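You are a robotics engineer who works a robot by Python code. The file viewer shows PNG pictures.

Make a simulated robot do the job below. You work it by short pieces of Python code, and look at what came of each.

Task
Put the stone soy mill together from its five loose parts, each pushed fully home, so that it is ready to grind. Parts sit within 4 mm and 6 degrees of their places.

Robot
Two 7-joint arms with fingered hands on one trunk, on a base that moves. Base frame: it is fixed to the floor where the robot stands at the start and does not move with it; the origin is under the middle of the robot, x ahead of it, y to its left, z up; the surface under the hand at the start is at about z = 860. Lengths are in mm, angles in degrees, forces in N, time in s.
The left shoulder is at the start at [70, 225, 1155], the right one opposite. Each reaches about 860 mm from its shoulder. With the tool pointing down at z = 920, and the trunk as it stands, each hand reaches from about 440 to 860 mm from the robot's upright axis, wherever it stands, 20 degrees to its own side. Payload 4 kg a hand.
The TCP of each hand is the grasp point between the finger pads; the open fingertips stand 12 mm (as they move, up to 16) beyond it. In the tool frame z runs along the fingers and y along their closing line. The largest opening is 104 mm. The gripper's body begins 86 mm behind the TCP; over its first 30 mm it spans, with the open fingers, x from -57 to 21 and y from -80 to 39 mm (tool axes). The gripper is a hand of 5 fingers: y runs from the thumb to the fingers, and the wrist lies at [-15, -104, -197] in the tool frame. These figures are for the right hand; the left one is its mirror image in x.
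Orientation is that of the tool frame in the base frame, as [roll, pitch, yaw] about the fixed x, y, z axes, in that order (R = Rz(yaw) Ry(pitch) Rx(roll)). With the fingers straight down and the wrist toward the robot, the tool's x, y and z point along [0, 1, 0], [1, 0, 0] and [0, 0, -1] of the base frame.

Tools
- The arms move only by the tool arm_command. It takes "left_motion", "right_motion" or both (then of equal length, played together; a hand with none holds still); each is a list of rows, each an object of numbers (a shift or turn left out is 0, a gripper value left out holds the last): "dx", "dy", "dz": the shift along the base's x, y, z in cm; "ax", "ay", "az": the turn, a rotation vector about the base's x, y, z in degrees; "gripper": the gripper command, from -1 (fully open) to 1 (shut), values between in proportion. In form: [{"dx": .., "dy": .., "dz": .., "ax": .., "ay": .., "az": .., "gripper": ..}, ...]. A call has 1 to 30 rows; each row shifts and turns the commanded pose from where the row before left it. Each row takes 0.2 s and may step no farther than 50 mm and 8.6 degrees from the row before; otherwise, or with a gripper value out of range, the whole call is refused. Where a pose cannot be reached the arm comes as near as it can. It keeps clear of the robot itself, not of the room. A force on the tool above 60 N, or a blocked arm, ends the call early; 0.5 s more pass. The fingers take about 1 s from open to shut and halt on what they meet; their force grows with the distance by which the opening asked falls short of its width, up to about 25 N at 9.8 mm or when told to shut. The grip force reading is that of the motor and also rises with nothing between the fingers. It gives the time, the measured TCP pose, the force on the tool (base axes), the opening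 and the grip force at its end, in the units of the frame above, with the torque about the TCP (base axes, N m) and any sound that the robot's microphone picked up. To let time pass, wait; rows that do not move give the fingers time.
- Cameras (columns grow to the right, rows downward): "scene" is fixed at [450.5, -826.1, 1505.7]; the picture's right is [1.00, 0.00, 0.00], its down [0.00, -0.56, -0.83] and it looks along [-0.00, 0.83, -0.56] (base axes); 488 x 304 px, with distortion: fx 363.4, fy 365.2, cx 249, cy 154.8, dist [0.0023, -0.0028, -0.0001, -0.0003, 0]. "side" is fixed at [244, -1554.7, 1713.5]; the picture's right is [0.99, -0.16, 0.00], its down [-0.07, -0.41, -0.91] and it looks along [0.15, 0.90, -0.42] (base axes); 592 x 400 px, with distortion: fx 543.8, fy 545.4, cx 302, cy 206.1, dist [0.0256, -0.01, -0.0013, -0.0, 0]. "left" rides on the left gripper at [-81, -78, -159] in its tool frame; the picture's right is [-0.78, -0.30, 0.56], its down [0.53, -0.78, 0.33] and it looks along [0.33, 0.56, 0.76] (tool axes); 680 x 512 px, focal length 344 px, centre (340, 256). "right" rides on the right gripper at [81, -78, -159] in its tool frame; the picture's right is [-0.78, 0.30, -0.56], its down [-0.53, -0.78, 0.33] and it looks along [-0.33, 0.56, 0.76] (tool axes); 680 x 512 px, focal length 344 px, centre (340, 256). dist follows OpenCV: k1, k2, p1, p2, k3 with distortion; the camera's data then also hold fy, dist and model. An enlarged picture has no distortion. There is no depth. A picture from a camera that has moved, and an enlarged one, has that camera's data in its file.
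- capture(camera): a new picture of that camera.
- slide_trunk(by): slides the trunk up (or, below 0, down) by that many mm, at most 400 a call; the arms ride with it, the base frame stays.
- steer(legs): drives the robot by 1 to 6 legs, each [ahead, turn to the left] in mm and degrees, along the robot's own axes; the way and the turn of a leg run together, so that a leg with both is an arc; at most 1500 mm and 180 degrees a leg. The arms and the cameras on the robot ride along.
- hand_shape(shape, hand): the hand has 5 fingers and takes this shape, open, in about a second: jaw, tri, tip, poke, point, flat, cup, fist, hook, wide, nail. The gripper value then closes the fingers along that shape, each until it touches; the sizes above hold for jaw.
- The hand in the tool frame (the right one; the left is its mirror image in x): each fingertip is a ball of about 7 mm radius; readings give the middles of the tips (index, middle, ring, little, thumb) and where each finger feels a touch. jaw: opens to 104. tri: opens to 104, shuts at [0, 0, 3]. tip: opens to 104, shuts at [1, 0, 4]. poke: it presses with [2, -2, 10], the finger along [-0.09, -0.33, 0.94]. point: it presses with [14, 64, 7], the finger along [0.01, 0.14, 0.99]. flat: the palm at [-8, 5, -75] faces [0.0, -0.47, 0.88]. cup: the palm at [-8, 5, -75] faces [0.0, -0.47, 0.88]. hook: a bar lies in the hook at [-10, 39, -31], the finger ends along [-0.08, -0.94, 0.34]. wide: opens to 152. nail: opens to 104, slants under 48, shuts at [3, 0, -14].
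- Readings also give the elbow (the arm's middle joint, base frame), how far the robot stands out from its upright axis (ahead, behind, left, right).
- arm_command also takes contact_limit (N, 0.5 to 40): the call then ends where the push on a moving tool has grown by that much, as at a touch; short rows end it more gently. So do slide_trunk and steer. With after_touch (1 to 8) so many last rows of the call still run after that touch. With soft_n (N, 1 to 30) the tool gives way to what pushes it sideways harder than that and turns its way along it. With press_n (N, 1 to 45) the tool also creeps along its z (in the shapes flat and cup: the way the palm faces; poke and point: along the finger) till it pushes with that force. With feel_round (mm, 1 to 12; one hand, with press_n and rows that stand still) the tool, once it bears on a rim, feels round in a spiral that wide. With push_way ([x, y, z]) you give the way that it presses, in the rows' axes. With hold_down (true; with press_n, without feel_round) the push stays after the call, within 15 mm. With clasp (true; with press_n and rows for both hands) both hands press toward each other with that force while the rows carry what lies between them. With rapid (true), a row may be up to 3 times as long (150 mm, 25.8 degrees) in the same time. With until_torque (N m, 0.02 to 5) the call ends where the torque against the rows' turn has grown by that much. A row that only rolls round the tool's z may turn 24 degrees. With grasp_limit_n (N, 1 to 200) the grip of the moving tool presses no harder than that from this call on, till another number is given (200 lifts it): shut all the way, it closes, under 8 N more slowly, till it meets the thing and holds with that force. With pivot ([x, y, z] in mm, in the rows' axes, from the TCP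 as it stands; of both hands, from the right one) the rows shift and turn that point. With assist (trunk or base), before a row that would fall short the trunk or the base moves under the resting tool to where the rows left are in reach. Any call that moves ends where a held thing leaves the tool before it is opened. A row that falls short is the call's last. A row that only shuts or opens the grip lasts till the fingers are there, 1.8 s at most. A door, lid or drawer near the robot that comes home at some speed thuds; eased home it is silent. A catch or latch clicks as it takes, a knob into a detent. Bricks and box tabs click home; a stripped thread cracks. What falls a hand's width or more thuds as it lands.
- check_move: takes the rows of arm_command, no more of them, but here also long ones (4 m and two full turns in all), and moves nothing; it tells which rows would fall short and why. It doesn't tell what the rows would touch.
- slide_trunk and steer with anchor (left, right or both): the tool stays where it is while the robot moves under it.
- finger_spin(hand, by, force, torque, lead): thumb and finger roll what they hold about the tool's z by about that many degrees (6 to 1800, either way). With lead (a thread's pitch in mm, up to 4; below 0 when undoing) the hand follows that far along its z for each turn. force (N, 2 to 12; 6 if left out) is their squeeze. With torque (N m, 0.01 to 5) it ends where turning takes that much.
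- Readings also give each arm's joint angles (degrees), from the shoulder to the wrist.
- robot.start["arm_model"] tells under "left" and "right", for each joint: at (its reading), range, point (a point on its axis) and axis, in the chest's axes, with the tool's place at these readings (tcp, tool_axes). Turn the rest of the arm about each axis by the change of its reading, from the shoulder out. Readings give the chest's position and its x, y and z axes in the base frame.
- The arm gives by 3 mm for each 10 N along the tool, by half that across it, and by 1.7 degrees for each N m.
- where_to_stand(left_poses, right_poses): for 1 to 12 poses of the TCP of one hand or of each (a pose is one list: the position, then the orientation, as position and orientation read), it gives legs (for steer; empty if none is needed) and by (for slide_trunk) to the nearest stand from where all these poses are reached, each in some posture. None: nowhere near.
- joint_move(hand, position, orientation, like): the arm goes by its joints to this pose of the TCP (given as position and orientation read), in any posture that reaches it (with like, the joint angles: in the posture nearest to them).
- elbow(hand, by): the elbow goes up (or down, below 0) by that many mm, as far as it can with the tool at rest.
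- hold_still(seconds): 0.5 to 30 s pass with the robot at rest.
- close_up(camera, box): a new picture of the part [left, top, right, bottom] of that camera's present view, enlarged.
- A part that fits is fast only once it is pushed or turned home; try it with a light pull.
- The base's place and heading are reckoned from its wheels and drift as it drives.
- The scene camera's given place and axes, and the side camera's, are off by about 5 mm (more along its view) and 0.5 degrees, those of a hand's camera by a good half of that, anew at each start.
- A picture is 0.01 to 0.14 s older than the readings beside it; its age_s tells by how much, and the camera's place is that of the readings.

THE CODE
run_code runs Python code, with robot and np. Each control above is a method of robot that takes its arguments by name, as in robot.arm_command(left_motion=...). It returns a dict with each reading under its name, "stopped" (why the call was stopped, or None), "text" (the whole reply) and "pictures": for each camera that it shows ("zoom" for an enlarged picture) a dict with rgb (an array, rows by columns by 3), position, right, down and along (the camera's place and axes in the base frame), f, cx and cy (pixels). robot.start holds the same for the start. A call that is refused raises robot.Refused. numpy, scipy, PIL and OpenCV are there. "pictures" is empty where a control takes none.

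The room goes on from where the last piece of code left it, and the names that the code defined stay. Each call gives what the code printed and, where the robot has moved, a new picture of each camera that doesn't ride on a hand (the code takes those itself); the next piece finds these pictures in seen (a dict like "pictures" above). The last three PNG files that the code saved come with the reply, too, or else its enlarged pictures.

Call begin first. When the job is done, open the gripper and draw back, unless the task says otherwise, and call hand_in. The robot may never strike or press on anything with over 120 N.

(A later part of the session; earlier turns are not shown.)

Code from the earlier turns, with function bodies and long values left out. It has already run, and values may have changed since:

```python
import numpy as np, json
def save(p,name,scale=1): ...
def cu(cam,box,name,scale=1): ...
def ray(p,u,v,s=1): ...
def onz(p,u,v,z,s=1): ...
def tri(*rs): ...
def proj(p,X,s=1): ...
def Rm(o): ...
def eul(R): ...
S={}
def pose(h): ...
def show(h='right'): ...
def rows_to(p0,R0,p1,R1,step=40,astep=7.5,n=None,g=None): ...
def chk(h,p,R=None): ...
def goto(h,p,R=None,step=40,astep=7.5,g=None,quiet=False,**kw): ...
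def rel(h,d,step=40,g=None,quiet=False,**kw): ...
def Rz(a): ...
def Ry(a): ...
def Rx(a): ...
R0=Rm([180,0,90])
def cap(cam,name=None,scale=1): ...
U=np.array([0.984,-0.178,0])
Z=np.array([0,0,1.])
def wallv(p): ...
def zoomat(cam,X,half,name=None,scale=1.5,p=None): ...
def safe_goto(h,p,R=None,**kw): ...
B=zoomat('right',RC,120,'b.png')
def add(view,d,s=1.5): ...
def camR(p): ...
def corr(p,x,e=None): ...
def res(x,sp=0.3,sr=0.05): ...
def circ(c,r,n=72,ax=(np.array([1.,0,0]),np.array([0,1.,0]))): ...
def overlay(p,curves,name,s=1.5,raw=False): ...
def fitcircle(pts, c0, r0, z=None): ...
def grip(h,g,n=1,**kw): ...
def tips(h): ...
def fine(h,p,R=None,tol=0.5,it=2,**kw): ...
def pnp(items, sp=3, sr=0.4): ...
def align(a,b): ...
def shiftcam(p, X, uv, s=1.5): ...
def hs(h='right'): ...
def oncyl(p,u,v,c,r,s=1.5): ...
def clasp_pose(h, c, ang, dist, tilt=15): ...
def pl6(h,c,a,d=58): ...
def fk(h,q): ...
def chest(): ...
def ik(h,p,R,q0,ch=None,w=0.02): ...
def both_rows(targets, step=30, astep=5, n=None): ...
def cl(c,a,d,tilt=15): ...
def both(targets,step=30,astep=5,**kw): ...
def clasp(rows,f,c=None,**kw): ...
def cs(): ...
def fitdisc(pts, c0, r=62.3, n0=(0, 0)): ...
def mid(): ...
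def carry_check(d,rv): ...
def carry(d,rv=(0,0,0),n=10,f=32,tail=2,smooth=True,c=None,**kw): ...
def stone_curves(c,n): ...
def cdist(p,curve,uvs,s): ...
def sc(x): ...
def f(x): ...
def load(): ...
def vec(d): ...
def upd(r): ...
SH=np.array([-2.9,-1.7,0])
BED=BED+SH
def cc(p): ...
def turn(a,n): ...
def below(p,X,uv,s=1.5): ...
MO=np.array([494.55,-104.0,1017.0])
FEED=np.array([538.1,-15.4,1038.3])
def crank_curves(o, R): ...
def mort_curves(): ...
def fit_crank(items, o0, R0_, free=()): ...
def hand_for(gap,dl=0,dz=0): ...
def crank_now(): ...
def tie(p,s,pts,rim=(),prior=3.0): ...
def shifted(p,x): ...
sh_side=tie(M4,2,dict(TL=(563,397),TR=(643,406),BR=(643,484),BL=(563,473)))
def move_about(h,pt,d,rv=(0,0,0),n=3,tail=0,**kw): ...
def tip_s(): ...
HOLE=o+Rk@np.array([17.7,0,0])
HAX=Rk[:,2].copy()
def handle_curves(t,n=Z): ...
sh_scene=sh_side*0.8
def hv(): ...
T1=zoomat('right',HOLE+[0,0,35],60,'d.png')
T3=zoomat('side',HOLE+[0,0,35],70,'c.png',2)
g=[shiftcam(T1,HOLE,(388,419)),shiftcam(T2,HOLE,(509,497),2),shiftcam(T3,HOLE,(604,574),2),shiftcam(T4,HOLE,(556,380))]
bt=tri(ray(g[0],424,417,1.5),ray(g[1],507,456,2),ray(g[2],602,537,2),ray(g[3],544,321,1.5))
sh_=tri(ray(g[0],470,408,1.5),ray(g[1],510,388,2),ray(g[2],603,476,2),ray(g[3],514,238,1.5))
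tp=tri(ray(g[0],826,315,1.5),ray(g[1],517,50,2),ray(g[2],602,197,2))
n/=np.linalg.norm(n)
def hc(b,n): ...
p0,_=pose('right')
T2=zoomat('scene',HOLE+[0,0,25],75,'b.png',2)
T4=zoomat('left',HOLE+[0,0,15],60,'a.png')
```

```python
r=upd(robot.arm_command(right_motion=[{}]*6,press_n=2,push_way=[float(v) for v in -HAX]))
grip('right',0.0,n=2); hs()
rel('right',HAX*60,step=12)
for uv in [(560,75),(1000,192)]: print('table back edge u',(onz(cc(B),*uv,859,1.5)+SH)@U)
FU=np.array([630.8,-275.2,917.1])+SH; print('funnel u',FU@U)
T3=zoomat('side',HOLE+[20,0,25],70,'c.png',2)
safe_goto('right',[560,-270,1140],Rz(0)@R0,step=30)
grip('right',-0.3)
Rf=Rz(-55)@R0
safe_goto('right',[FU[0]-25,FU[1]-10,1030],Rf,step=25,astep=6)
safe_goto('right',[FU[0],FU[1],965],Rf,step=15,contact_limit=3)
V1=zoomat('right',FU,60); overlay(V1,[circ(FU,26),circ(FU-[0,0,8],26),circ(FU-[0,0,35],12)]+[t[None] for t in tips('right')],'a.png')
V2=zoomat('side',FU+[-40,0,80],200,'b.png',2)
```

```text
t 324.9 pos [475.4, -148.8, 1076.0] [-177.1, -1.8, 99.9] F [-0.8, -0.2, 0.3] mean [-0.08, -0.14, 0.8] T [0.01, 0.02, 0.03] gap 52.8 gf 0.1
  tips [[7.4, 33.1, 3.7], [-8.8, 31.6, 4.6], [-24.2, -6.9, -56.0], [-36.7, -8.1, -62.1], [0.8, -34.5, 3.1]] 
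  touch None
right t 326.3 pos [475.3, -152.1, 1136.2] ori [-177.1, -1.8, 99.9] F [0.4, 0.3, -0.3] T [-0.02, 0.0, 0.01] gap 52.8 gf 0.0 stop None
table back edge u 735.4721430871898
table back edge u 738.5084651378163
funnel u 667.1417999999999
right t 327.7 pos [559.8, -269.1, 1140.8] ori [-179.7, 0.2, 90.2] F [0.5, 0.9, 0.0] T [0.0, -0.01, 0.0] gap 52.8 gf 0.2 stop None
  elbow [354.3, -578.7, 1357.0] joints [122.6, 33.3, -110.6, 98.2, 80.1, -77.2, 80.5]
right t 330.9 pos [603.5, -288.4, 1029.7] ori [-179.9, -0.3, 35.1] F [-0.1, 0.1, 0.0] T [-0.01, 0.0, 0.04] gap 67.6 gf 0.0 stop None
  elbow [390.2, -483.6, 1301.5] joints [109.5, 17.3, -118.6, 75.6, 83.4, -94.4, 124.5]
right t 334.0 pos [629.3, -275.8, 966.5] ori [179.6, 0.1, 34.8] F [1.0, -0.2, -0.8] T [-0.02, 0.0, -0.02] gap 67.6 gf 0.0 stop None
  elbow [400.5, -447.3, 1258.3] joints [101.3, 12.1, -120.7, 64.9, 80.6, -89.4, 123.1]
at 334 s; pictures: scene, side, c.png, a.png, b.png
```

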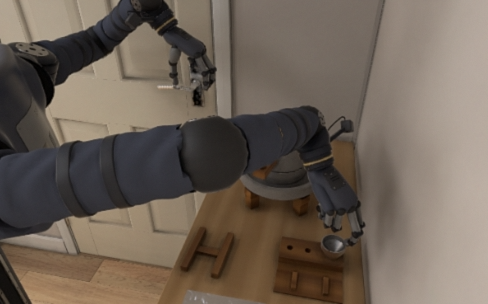

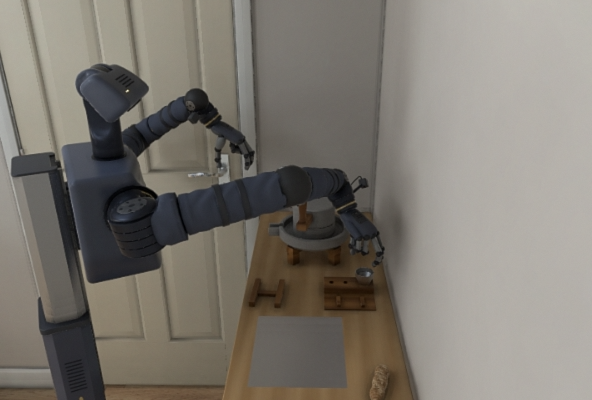

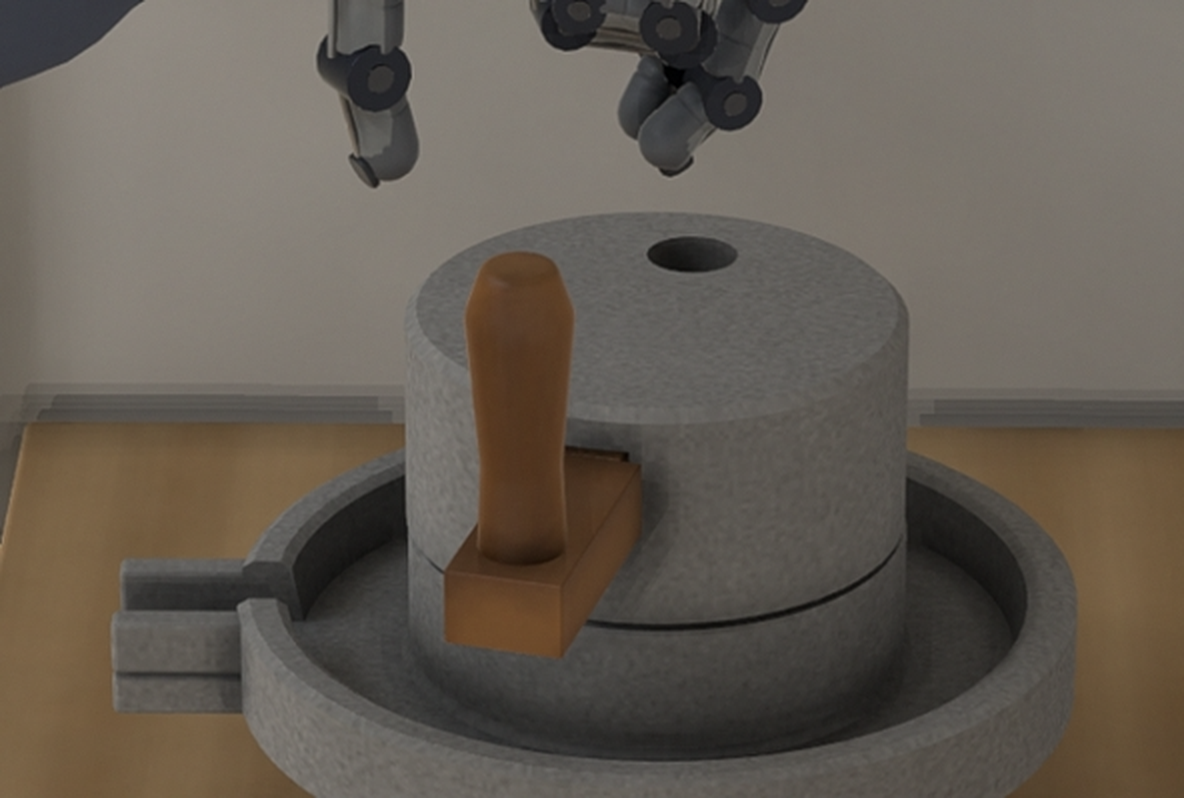

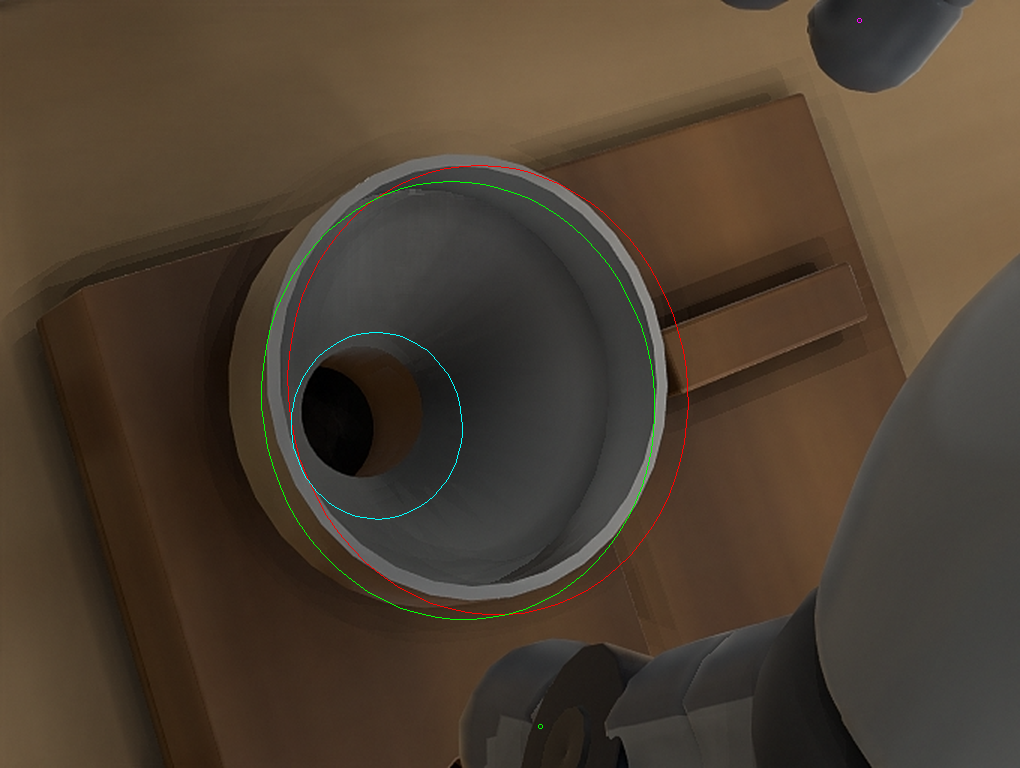

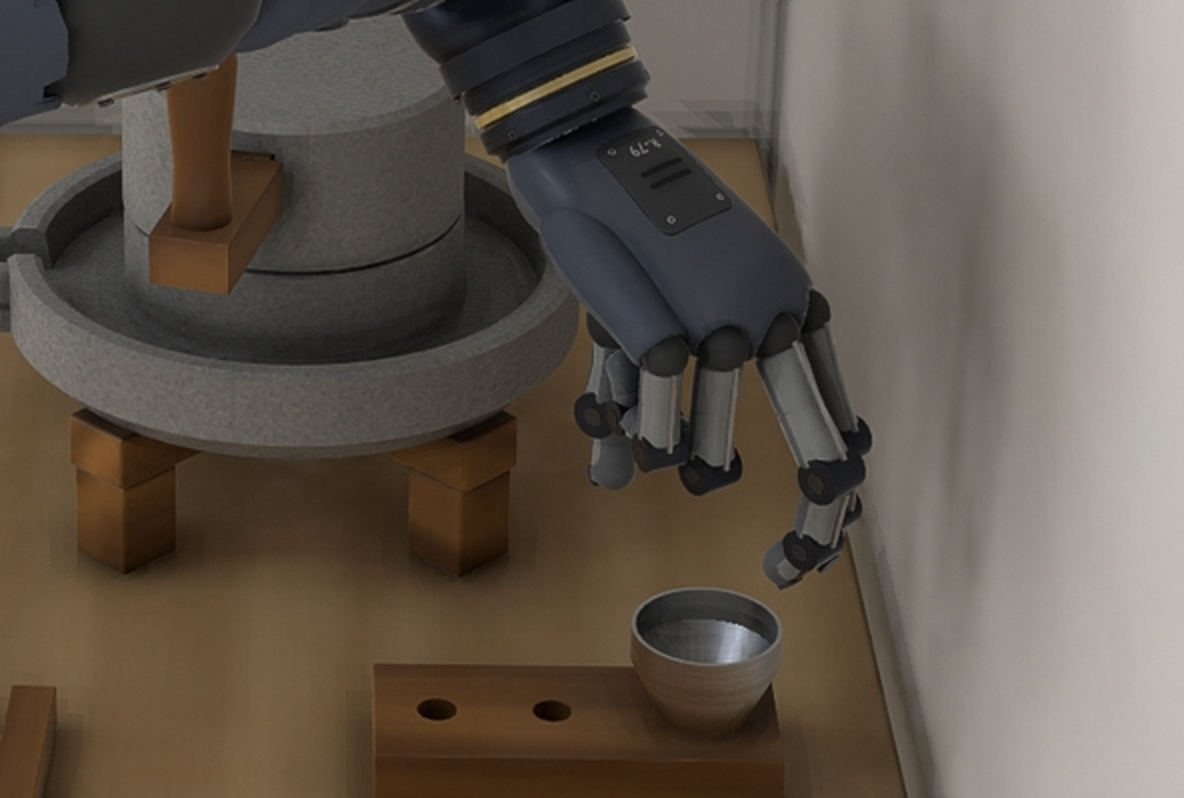

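```python
x,e=fitcircle([(V1,[(267,365),(463,154),(667,385),(478,600),(330,207),(610,540)])],[628,-277,917],26,z=917.1); print(x,e)
FU2=np.array([x[0],x[1],917.1]); GF=np.array([*(0.7*FU2+0.3*FU)[:2],915.3])
def segdist(a,b,c,d):
    t=np.linspace(0,1,25)[:,None]; P=a+t*(b-a); Q=c+t*(d-c); return np.min(np.linalg.norm(P[:,None]-Q[None],axis=2))
q,e_,pts=ik('right',GF,Rf,np.array(S['right_joint angles']))
print('forearm-handle',segdist(pts[3],pts[5],HOLE,HOLE+Z*72),pts[5])
if segdist(pts[3],pts[5],HOLE,HOLE+Z*72)>85:
    r=goto('right',GF+[0,0,22],Rf,step=8,contact_limit=3)
    if not r['stopped']:
        r=goto('right',GF,Rf,step=5,contact_limit=3); print(tips('right')[[0,1,4]]-FU2)
        V1=zoomat('right',FU,60); overlay(V1,[circ(FU2,26),circ(FU2-[0,0,10],26)]+[t[None] for t in tips('right')],'a.png')
        V2=zoomat('side',FU+[0,0,20],70,'b.png',2)
```

```text
[ 630.51 -275.27   25.76] [-0.06  0.   -0.04  0.02  0.06  0.03]
forearm-handle 99.17330170858183 [ 557.49 -198.9  1112.56]
right t 335.8 pos [627.7, -276.0, 936.2] ori [-179.9, 0.0, 35.3] F [-0.9, 0.5, 0.9] T [0.01, -0.04, 0.0] gap 67.6 gf 0.1 stop None
right t 337.2 pos [631.6, -276.8, 915.3] ori [-179.9, -0.1, 34.7] F [0.2, 0.6, -0.6] T [0.01, 0.01, 0.03] gap 67.6 gf 0.2 stop None
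[[ 31.32 -30.94  -6.06]
 [ 17.31 -38.82  -6.08]
 [-22.64  33.62  -4.63]]
at 337 s; pictures: scene, side, a.png, b.png
```

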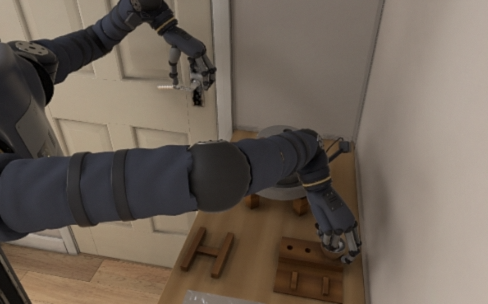

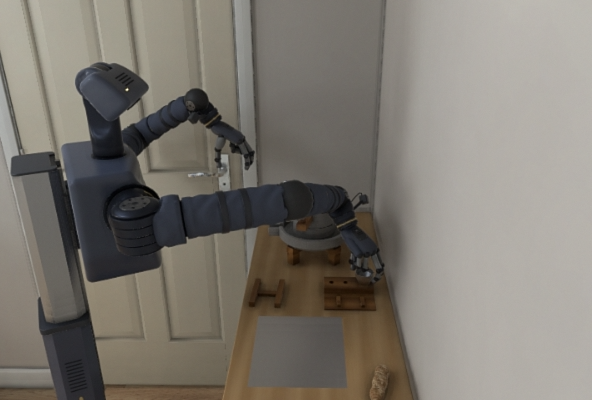

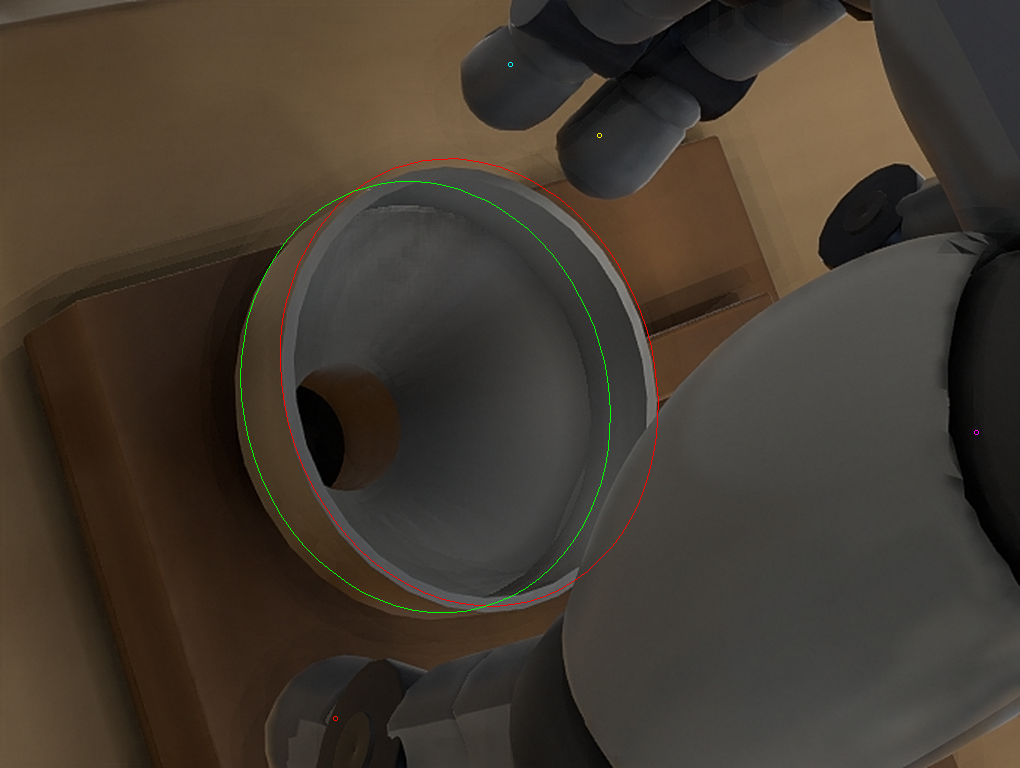

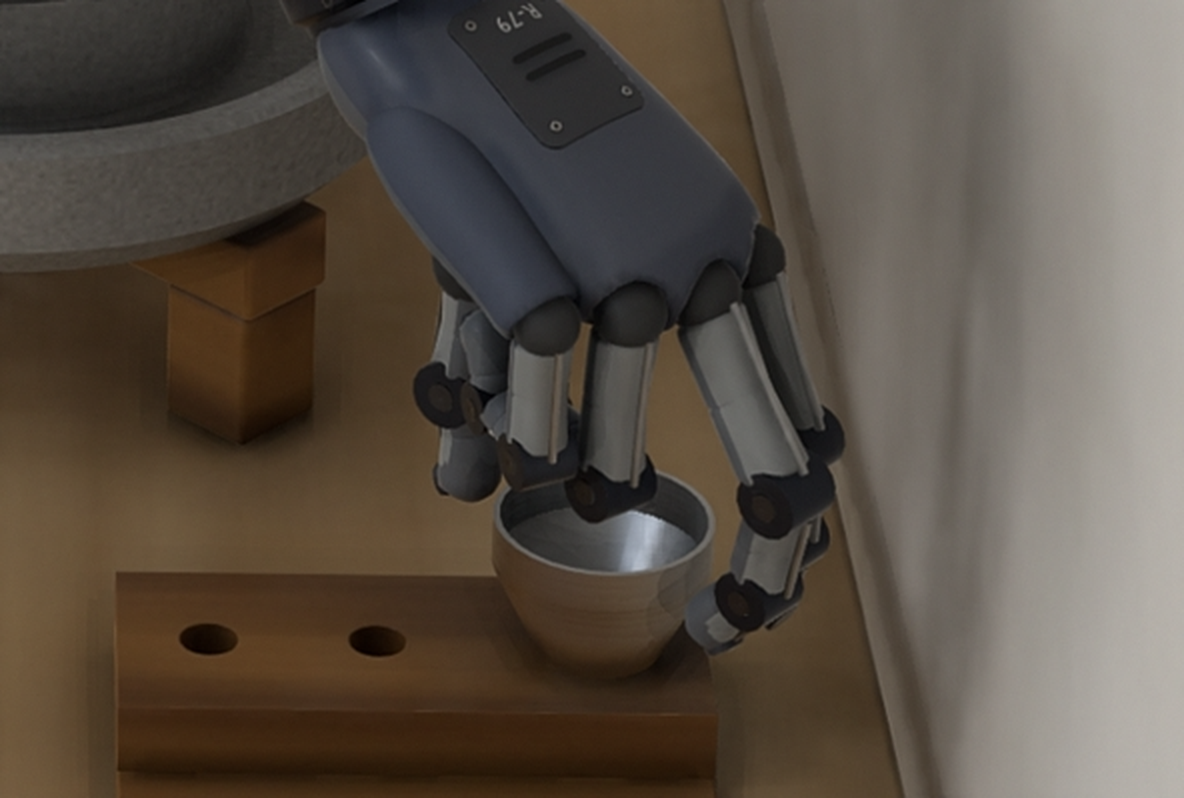

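```python
rel('right',[-1.5,1.5,0.6])
r=grip('right',1,grasp_limit_n=10); r=upd(robot.hold_still(seconds=0.6)); hs()
r=rel('right',[0,0,28],step=4,contact_limit=5); hs()
if not r['stopped']:
    rel('right',[-15,0,45],step=10)
    p,R=pose('right'); fu=p+[0,0,1.5]
    def funnel_curves(t,n=Z):
        a=np.cross([0,1,0],n);a/=np.linalg.norm(a);b=np.cross(n,a)
        return [circ(t-n*d,r,ax=(a,b)) for d,r in[(0,26),(10,26),(35,11),(50,11)]]
    V1=zoomat('right',fu-[0,0,20],65); overlay(V1,funnel_curves(fu),'a.png')
    V2=zoomat('side',fu-[0,0,20],70); overlay(shifted(V2,sh_side),funnel_curves(fu),'b.png',2,raw=True)
    V3=zoomat('scene',fu-[0,0,20],70); overlay(shifted(V3,sh_scene),funnel_curves(fu),'c.png',2,raw=True)
```

```text
right t 337.7 pos [628.8, -275.5, 916.0] ori [-179.8, -0.1, 34.7] F [0.3, 0.4, -0.7] T [0.02, 0.01, 0.02] gap 67.6 gf 0.1 stop None
t 340.0 pos [629.1, -275.4, 916.0] [-179.8, -0.1, 34.7] F [0.2, -0.2, -0.7] mean [0.45, -0.22, -0.17] T [-0.03, 0.0, 0.0] gap 44.5 gf 10.4
  tips [[8.9, 28.0, 4.3], [-8.9, 28.4, 2.8], [-24.9, -6.2, -63.7], [-35.9, -7.0, -69.3], [-0.5, -30.8, 2.4]] 
  touch [[5.9, 24.8, 4.2], [-7.8, 22.8, 4.0], None, None, [-1.1, -25.9, 3.3]]
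right t 341.8 pos [630.3, -273.9, 944.7] ori [-179.8, -0.1, 34.7] F [-0.9, -0.3, 0.1] T [0.03, 0.01, 0.01] gap 44.2 gf 9.9 stop None
t 341.8 pos [630.3, -273.9, 944.7] [-179.8, -0.1, 34.7] F [-0.9, -0.3, 0.1] mean None T [0.03, 0.01, 0.01] gap 44.2 gf 9.9
  tips [[8.9, 28.0, 4.3], [-8.9, 28.4, 2.8], [-24.9, -4.6, -66.0], [-36.9, -6.7, -71.2], [-0.5, -30.8, 2.4]] 
  touch [[6.0, 23.6, 5.0], [-8.2, 23.3, 3.5], None, None, [-0.6, -26.7, 2.6]]
right t 343.2 pos [613.9, -275.7, 989.3] ori [-179.9, -0.2, 34.7] F [-0.1, -1.0, -0.3] T [-0.01, -0.03, 0.0] gap 44.2 gf 9.6 stop None
at 343 s; pictures: scene, side, a.png, b.png, c.png
```

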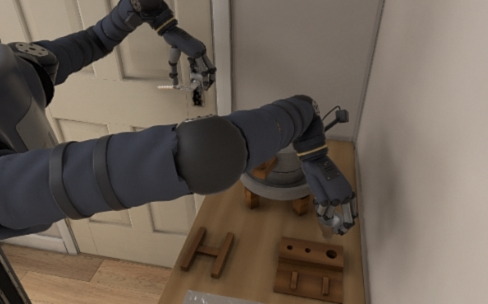

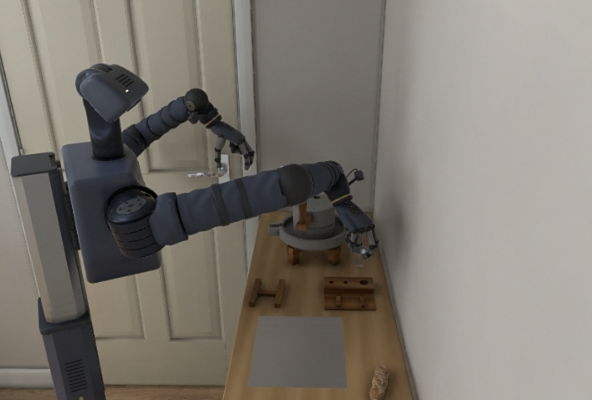

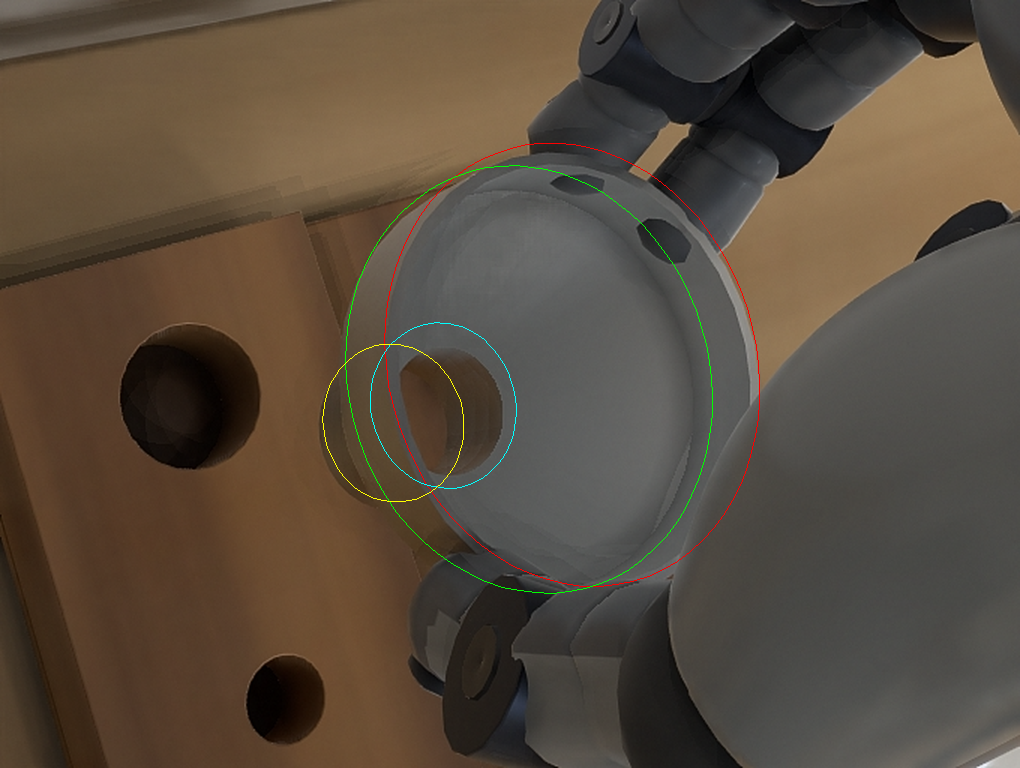

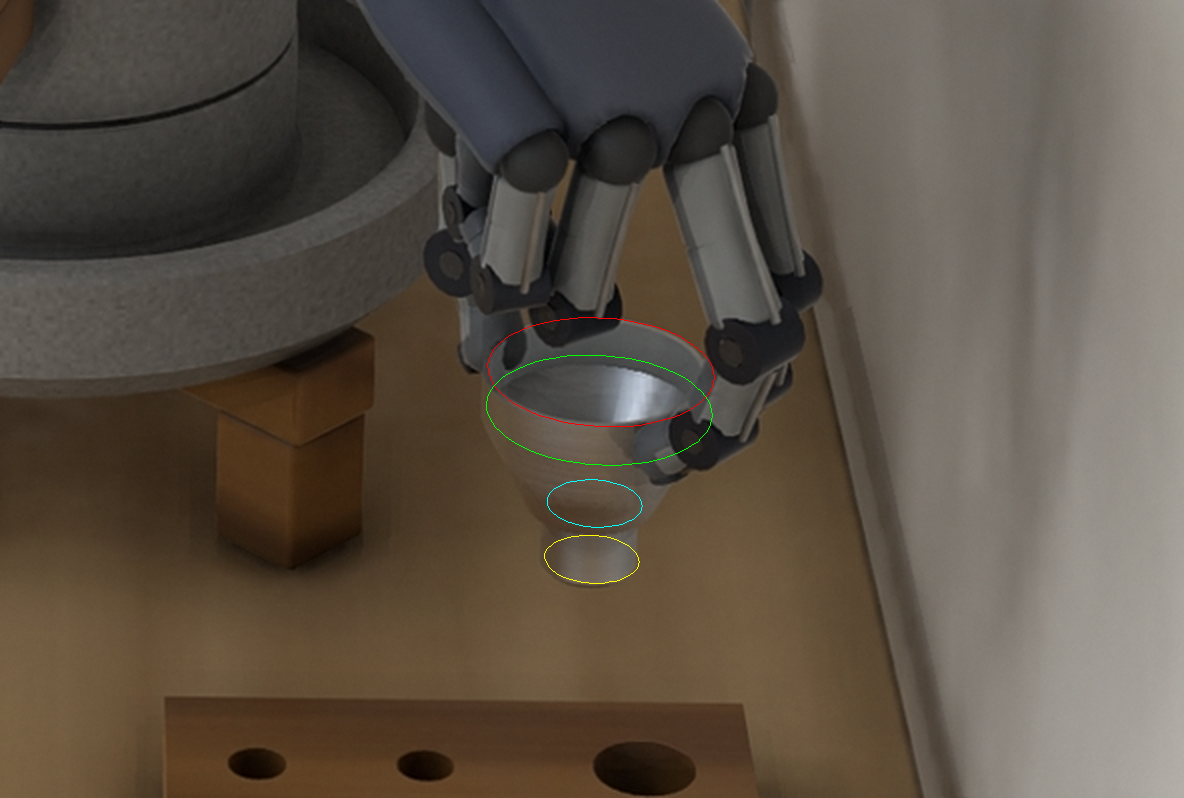

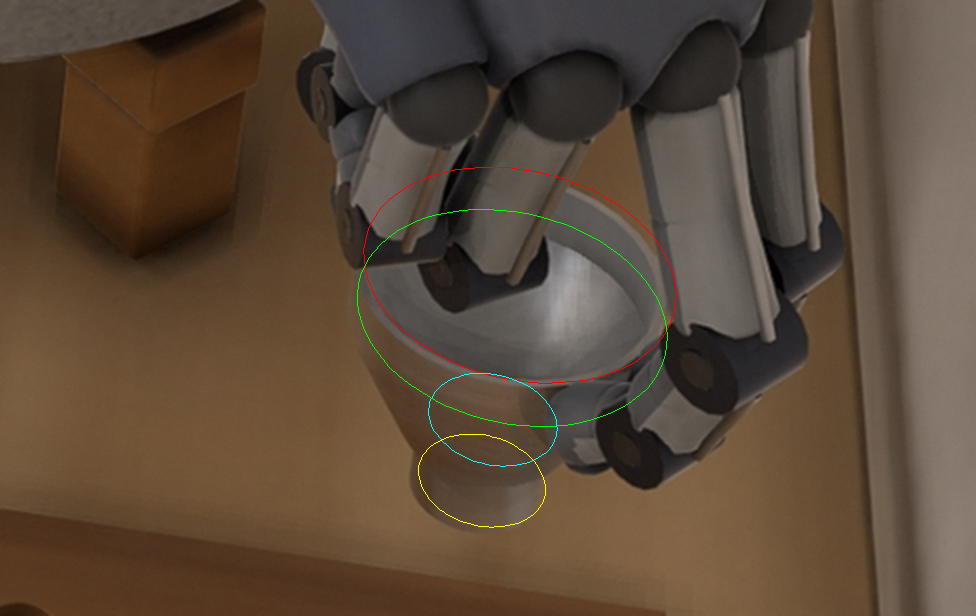

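```python
p,R=pose('right'); f_top=R.T@(np.array([-0.6,0.3,1.3])); f_tip=R.T@np.array([-0.6,0.3,-49.3])
FEED2=FEED+np.array([1.2,1.0,0])
safe_goto('right',[590,-275,1170],Rz(-35)@R0,step=25)
Rg=Rz(15)@R0
safe_goto('right',[FEED2[0]+5,FEED2[1]-20,1170],Rg,step=25,astep=6)
safe_goto('right',FEED2+Z*30-Rg@f_tip,Rg,step=15)
safe_goto('right',FEED2+Z*10-Rg@f_tip,Rg,step=8,contact_limit=3)
hs()
W1=zoomat('right',FEED2+Z*25,55,'d.png')
W2=zoomat('scene',FEED2+Z*25,70,'b.png',2)
W3=zoomat('side',FEED2+Z*25,70,'c.png',2)
W4=zoomat('left',FEED2+Z*25,60,'a.png')
```

```text
right t 345.2 pos [590.0, -274.2, 1169.5] ori [-179.9, 0.4, 54.9] F [-0.2, 0.1, -0.2] T [0.01, 0.0, -0.01] gap 44.2 gf 9.7 stop None
  elbow [367.5, -507.4, 1360.4] joints [120.6, 21.3, -108.8, 78.8, 83.1, -98.1, 101.3]
right t 347.8 pos [544.2, -33.7, 1170.6] ori [179.9, -0.2, 105.0] F [1.3, 0.3, -1.0] T [0.0, 0.0, 0.01] gap 43.8 gf 9.6 stop None
  elbow [356.4, -369.9, 1338.0] joints [114.1, -2.5, -99.0, 58.8, 82.8, -76.7, 64.3]
right t 349.2 pos [540.4, -13.6, 1117.6] ori [180.0, -0.1, 105.5] F [-0.5, -0.3, -0.4] T [0.01, 0.02, 0.03] gap 43.9 gf 9.7 stop None
  elbow [366.4, -356.3, 1293.6] joints [105.6, -4.2, -94.6, 59.4, 72.5, -77.1, 67.3]
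right t 350.5 pos [539.5, -14.0, 1097.5] ori [-179.9, 0.3, 105.0] F [0.3, 0.5, -1.2] T [-0.01, -0.04, 0.02] gap 43.9 gf 9.8 stop None
  elbow [373.3, -353.9, 1280.4] joints [103.9, -4.2, -95.6, 60.3, 71.0, -76.6, 69.1]
t 350.5 pos [539.5, -14.0, 1097.5] [-179.9, 0.3, 105.0] F [0.3, 0.5, -1.2] mean None T [-0.01, -0.04, 0.02] gap 43.9 gf 9.8
  tips [[8.9, 28.0, 4.3], [-9.8, 27.8, 2.9], [-24.9, -4.6, -66.0], [-36.9, -6.7, -71.2], [-0.2, -31.3, 2.7]] 
  touch [[6.1, 23.5, 3.6], [-8.1, 23.9, 3.5], None, None, [-0.3, -25.7, 3.1]]
at 351 s; pictures: scene, side, b.png, c.png, a.png
```

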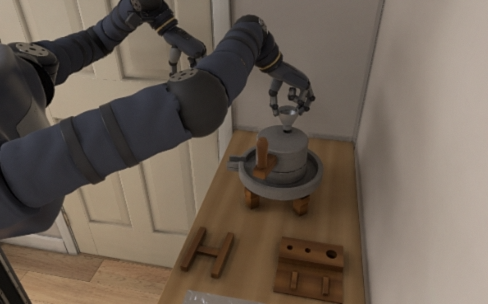

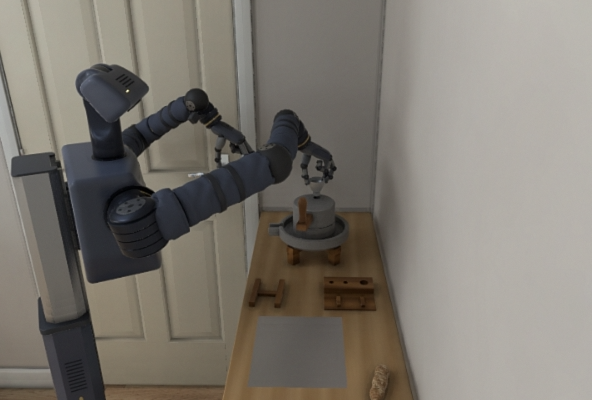

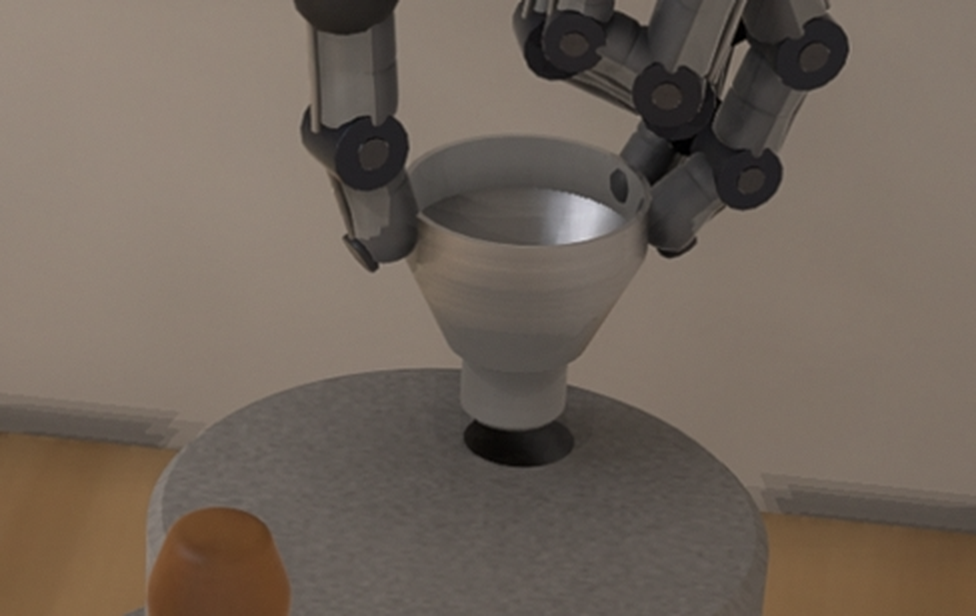

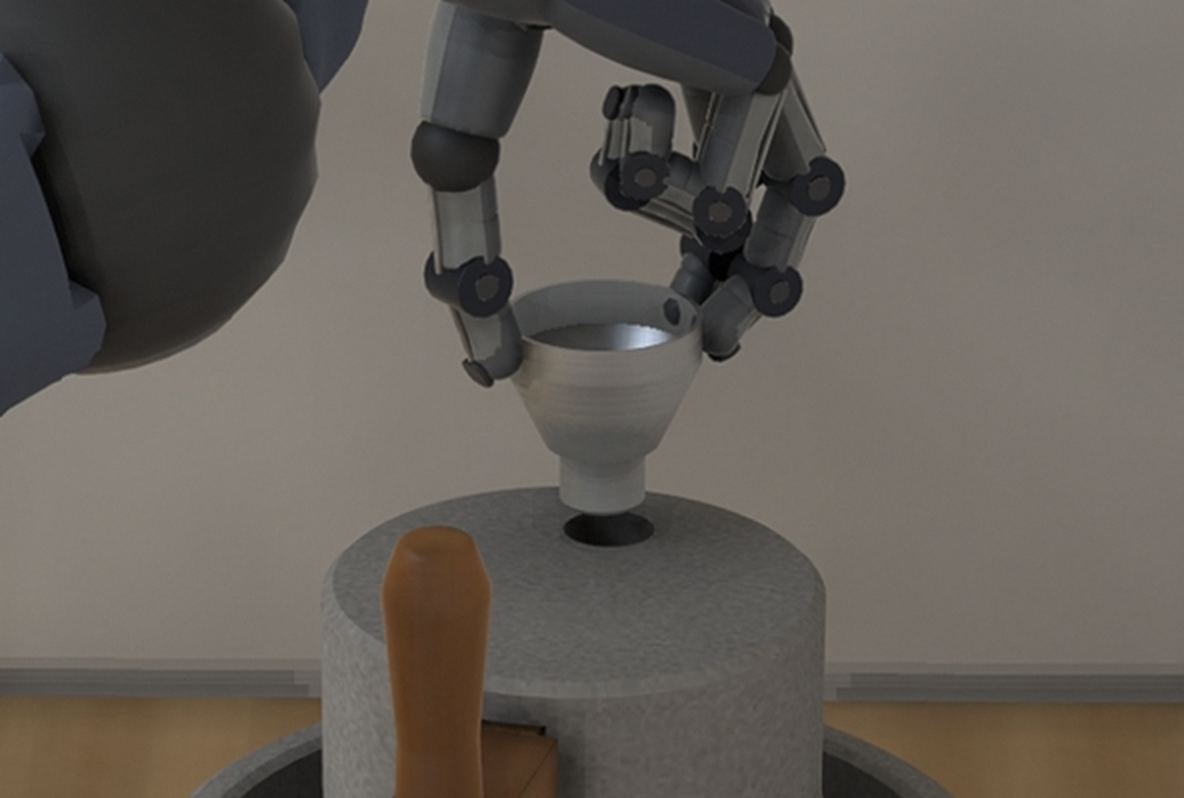

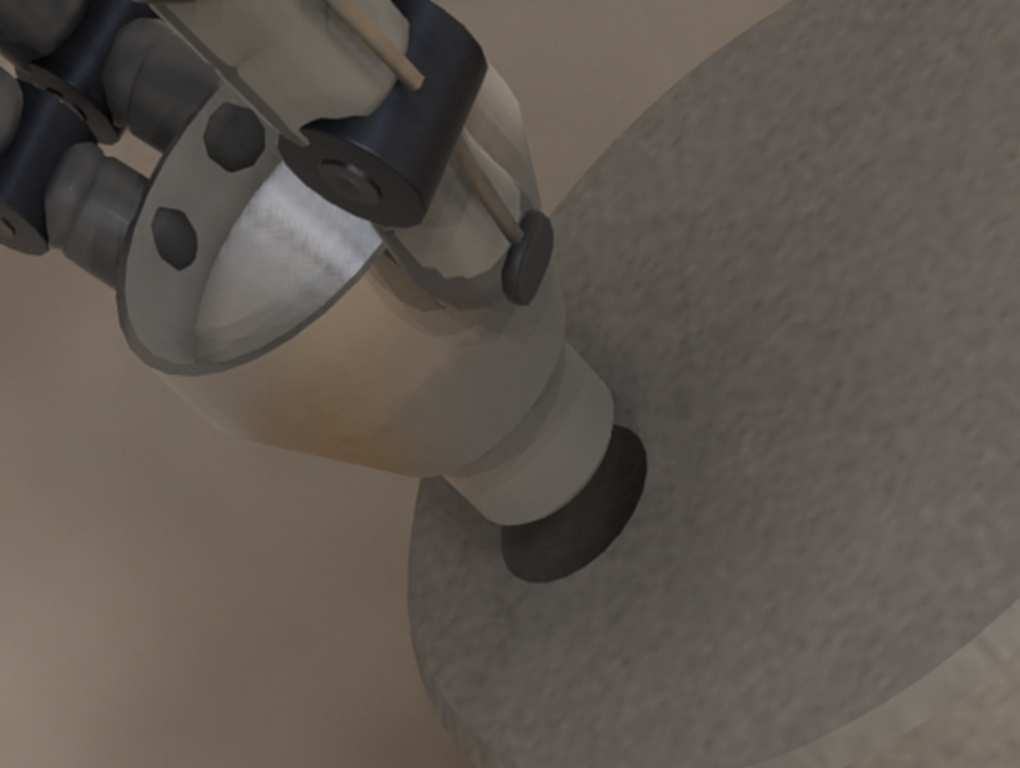

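View /workdir/runs/start0/d.png

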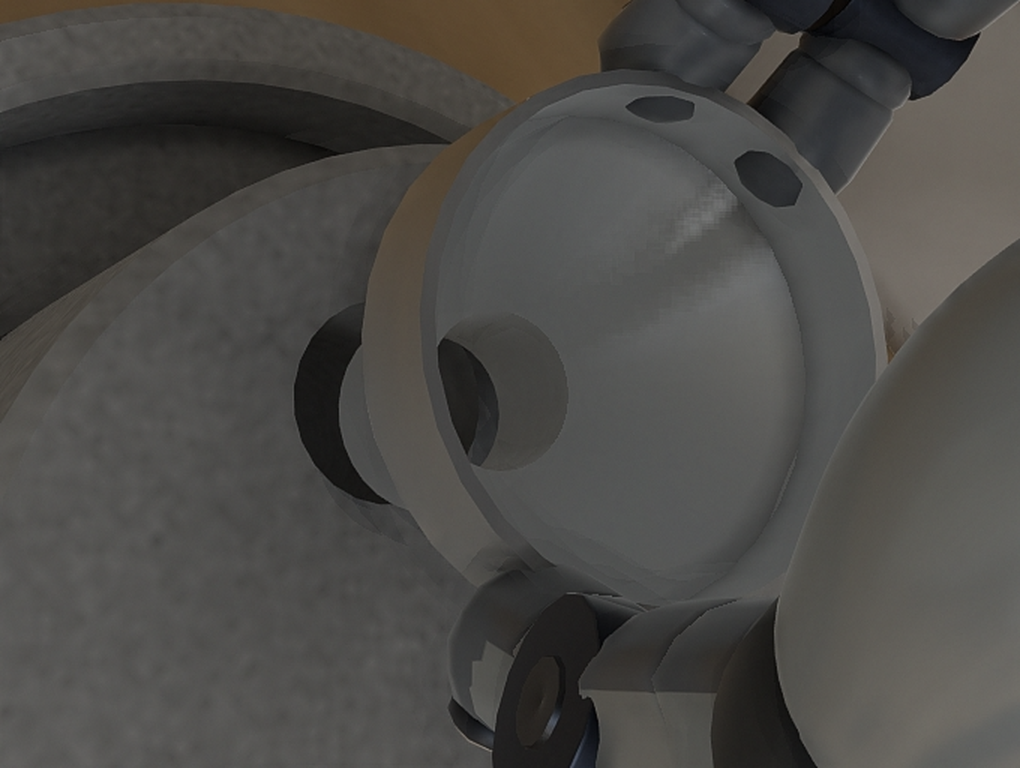

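```python
g=[shiftcam(W1,FEED2,(387,402)),shiftcam(W2,FEED2,(519,440),2),shiftcam(W3,FEED2,(609,529),2),shiftcam(W4,FEED2,(574,504))]
bt=tri(ray(g[0],428,409,1.5),ray(g[1],513,405,2),ray(g[2],602,498,2),ray(g[3],546,453,1.5)); d=bt[0]-FEED2; print(bt,d)
if max(bt[1])<0.8 and np.hypot(*d[:2])<4:
    p0,_=pose('right')
    rel('right',[-d[0],-d[1],-(d[2]-3.5)],step=3)
    r=rel('right',[0,0,-11],step=1.5,contact_limit=2.5); print(pose('right')[0]-p0); hs()
W2=zoomat('scene',FEED2+Z*25,70,'b.png',2)
W4=zoomat('left',FEED2+Z*20,60,'a.png')
```

```text
(array([ 537.3,  -16.2, 1048.1]), [0.4, 0.1, 0.3, 0.1]) [-2.  -1.8  9.8]
right t 351.4 pos [540.6, -13.0, 1091.3] ori [-180.0, 0.4, 105.0] F [-0.3, 0.4, -0.4] T [-0.03, -0.01, -0.03] gap 43.9 gf 10.4 stop None
right t 353.4 pos [541.0, -12.4, 1079.5] ori [-180.0, 0.4, 105.0] F [-0.6, -0.5, -0.3] T [-0.02, 0.01, 0.01] gap 43.6 gf 10.1 stop None
[  1.5   1.6 -18. ]
t 353.4 pos [541.0, -12.4, 1079.5] [-180.0, 0.4, 105.0] F [-0.6, -0.5, -0.3] mean None T [-0.02, 0.01, 0.01] gap 43.6 gf 10.1
  tips [[8.9, 28.0, 4.3], [-9.8, 27.8, 2.9], [-24.9, -4.6, -66.0], [-36.9, -6.7, -71.2], [-0.2, -31.3, 2.7]] 
  touch [[6.1, 23.7, 3.9], [-7.5, 23.1, 4.8], None, None, [-0.7, -25.8, 3.1]]
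at 353 s; pictures: scene, side, b.png, a.png
```

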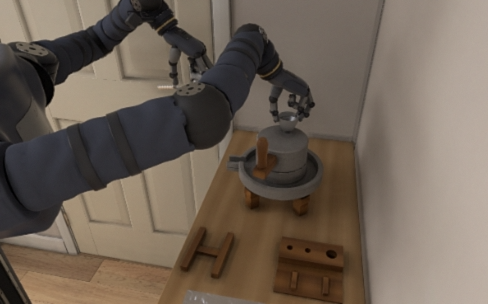

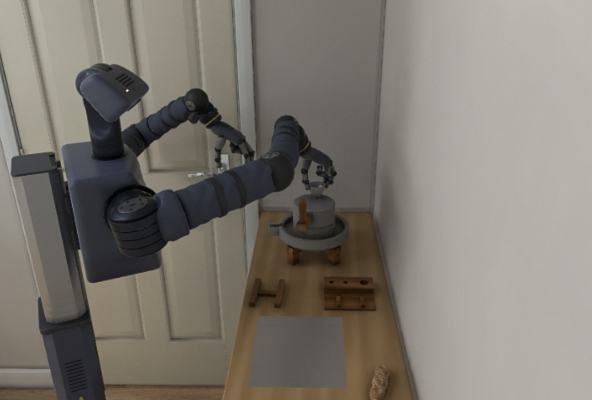

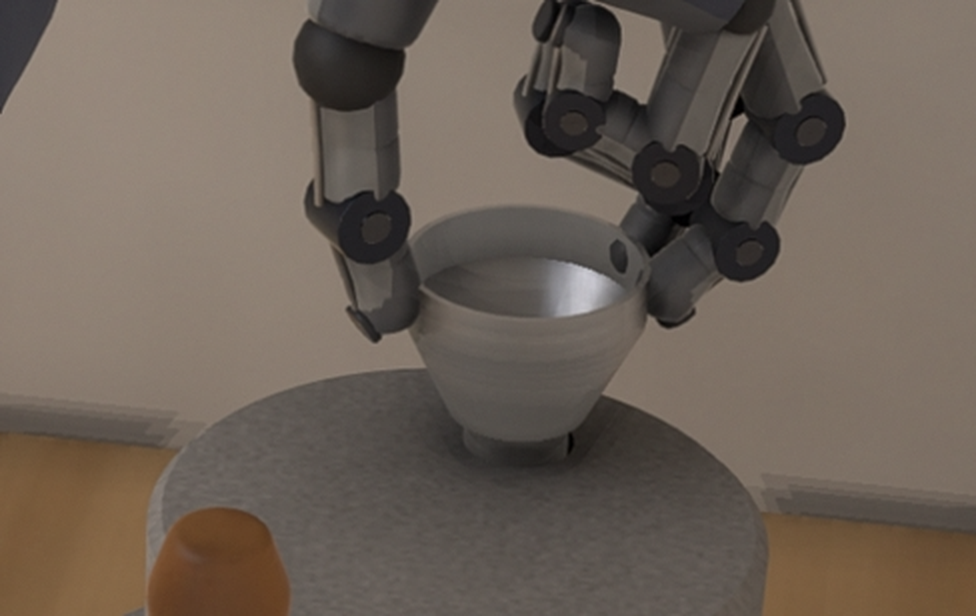

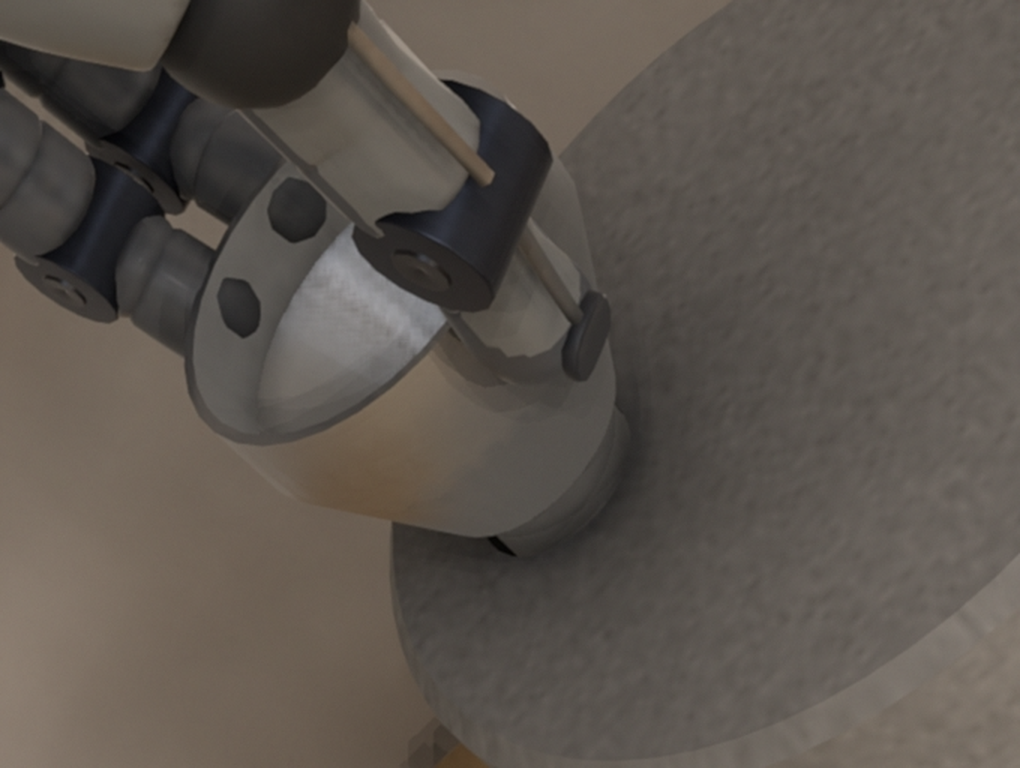

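```python
r=rel('right',[0.4,0.4,-12],step=1.5,contact_limit=3); print(pose('right')[0]-p0); hs()
r=upd(robot.arm_command(right_motion=[{}]*10,press_n=8,push_way=[0,0,-1])); print(pose('right')[0]-p0); hs()
W2=zoomat('scene',FEED2+Z*25,70,'b.png',2)
r=upd(robot.arm_command(right_motion=[{}]*6,press_n=1.5,push_way=[0,0,-1]))
grip('right',-0.4,n=2); hs()
rel('right',[0,0,80],step=12)
W3=zoomat('side',BED+Z*50,70,'c.png',2)
W4=zoomat('left',MO+Z*10,120,'a.png')
```

```text
right t 355.9 pos [540.7, -12.1, 1072.4] ori [-180.0, 0.3, 104.9] F [1.1, 0.3, 1.5] T [0.0, -0.02, -0.03] gap 43.5 gf 9.9 stop stopped in row 9 (right hand): the force on the tool changed by as much as was asked; the commanded pose now lies on the row's line, as far along as the tool got
[  1.2   1.9 -25.1]
t 355.9 pos [540.7, -12.1, 1072.4] [-180.0, 0.3, 104.9] F [1.1, 0.3, 1.5] mean None T [0.0, -0.02, -0.03] gap 43.5 gf 9.9
  tips [[8.9, 28.0, 4.3], [-8.5, 26.8, 2.9], [-24.9, -4.6, -66.0], [-36.9, -6.7, -71.2], [-0.2, -31.3, 2.7]] 
  touch [[5.7, 23.4, 3.8], [-7.0, 22.1, 3.4], None, None, [-0.7, -26.5, 2.4]]
   ["stopped in row 9 (right hand): the force on the tool changed by as much as was asked; the commanded pose now lies on the row's line, as far along as the tool got"]
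[  1.6   0.2 -26.4]
t 358.0 pos [541.1, -13.8, 1071.1] [179.8, 0.1, 104.9] F [2.3, 0.7, 7.5] mean [2.76, 0.03, 6.01] T [-0.02, -0.01, -0.04] gap 43.5 gf 9.8
  tips [[8.9, 28.0, 4.3], [-8.1, 27.7, 3.0], [-24.9, -4.6, -66.0], [-36.9, -6.7, -71.2], [-0.5, -30.8, 2.1]] 
  touch [[5.2, 24.3, 4.4], [-6.8, 23.7, 2.6], None, None, [-1.5, -25.7, 2.9]]
t 361.0 pos [540.2, -12.4, 1070.6] [-179.9, 0.2, 104.9] F [0.2, -0.8, 0.6] mean [0.65, 0.03, 0.62] T [0.01, 0.0, 0.01] gap 73.5 gf 0.0
  tips [[8.9, 42.7, 3.9], [-9.5, 43.6, 3.8], [-24.6, -6.4, -57.0], [-36.1, -7.8, -63.2], [0.1, -43.9, 2.7]] 
  touch None
right t 362.8 pos [540.2, -11.0, 1150.0] ori [-179.9, 0.3, 104.9] F [-0.8, 0.0, -0.5] T [-0.01, 0.02, -0.01] gap 73.5 gf 0.0 stop None
at 363 s; pictures: scene, side, b.png, c.png, a.png
```

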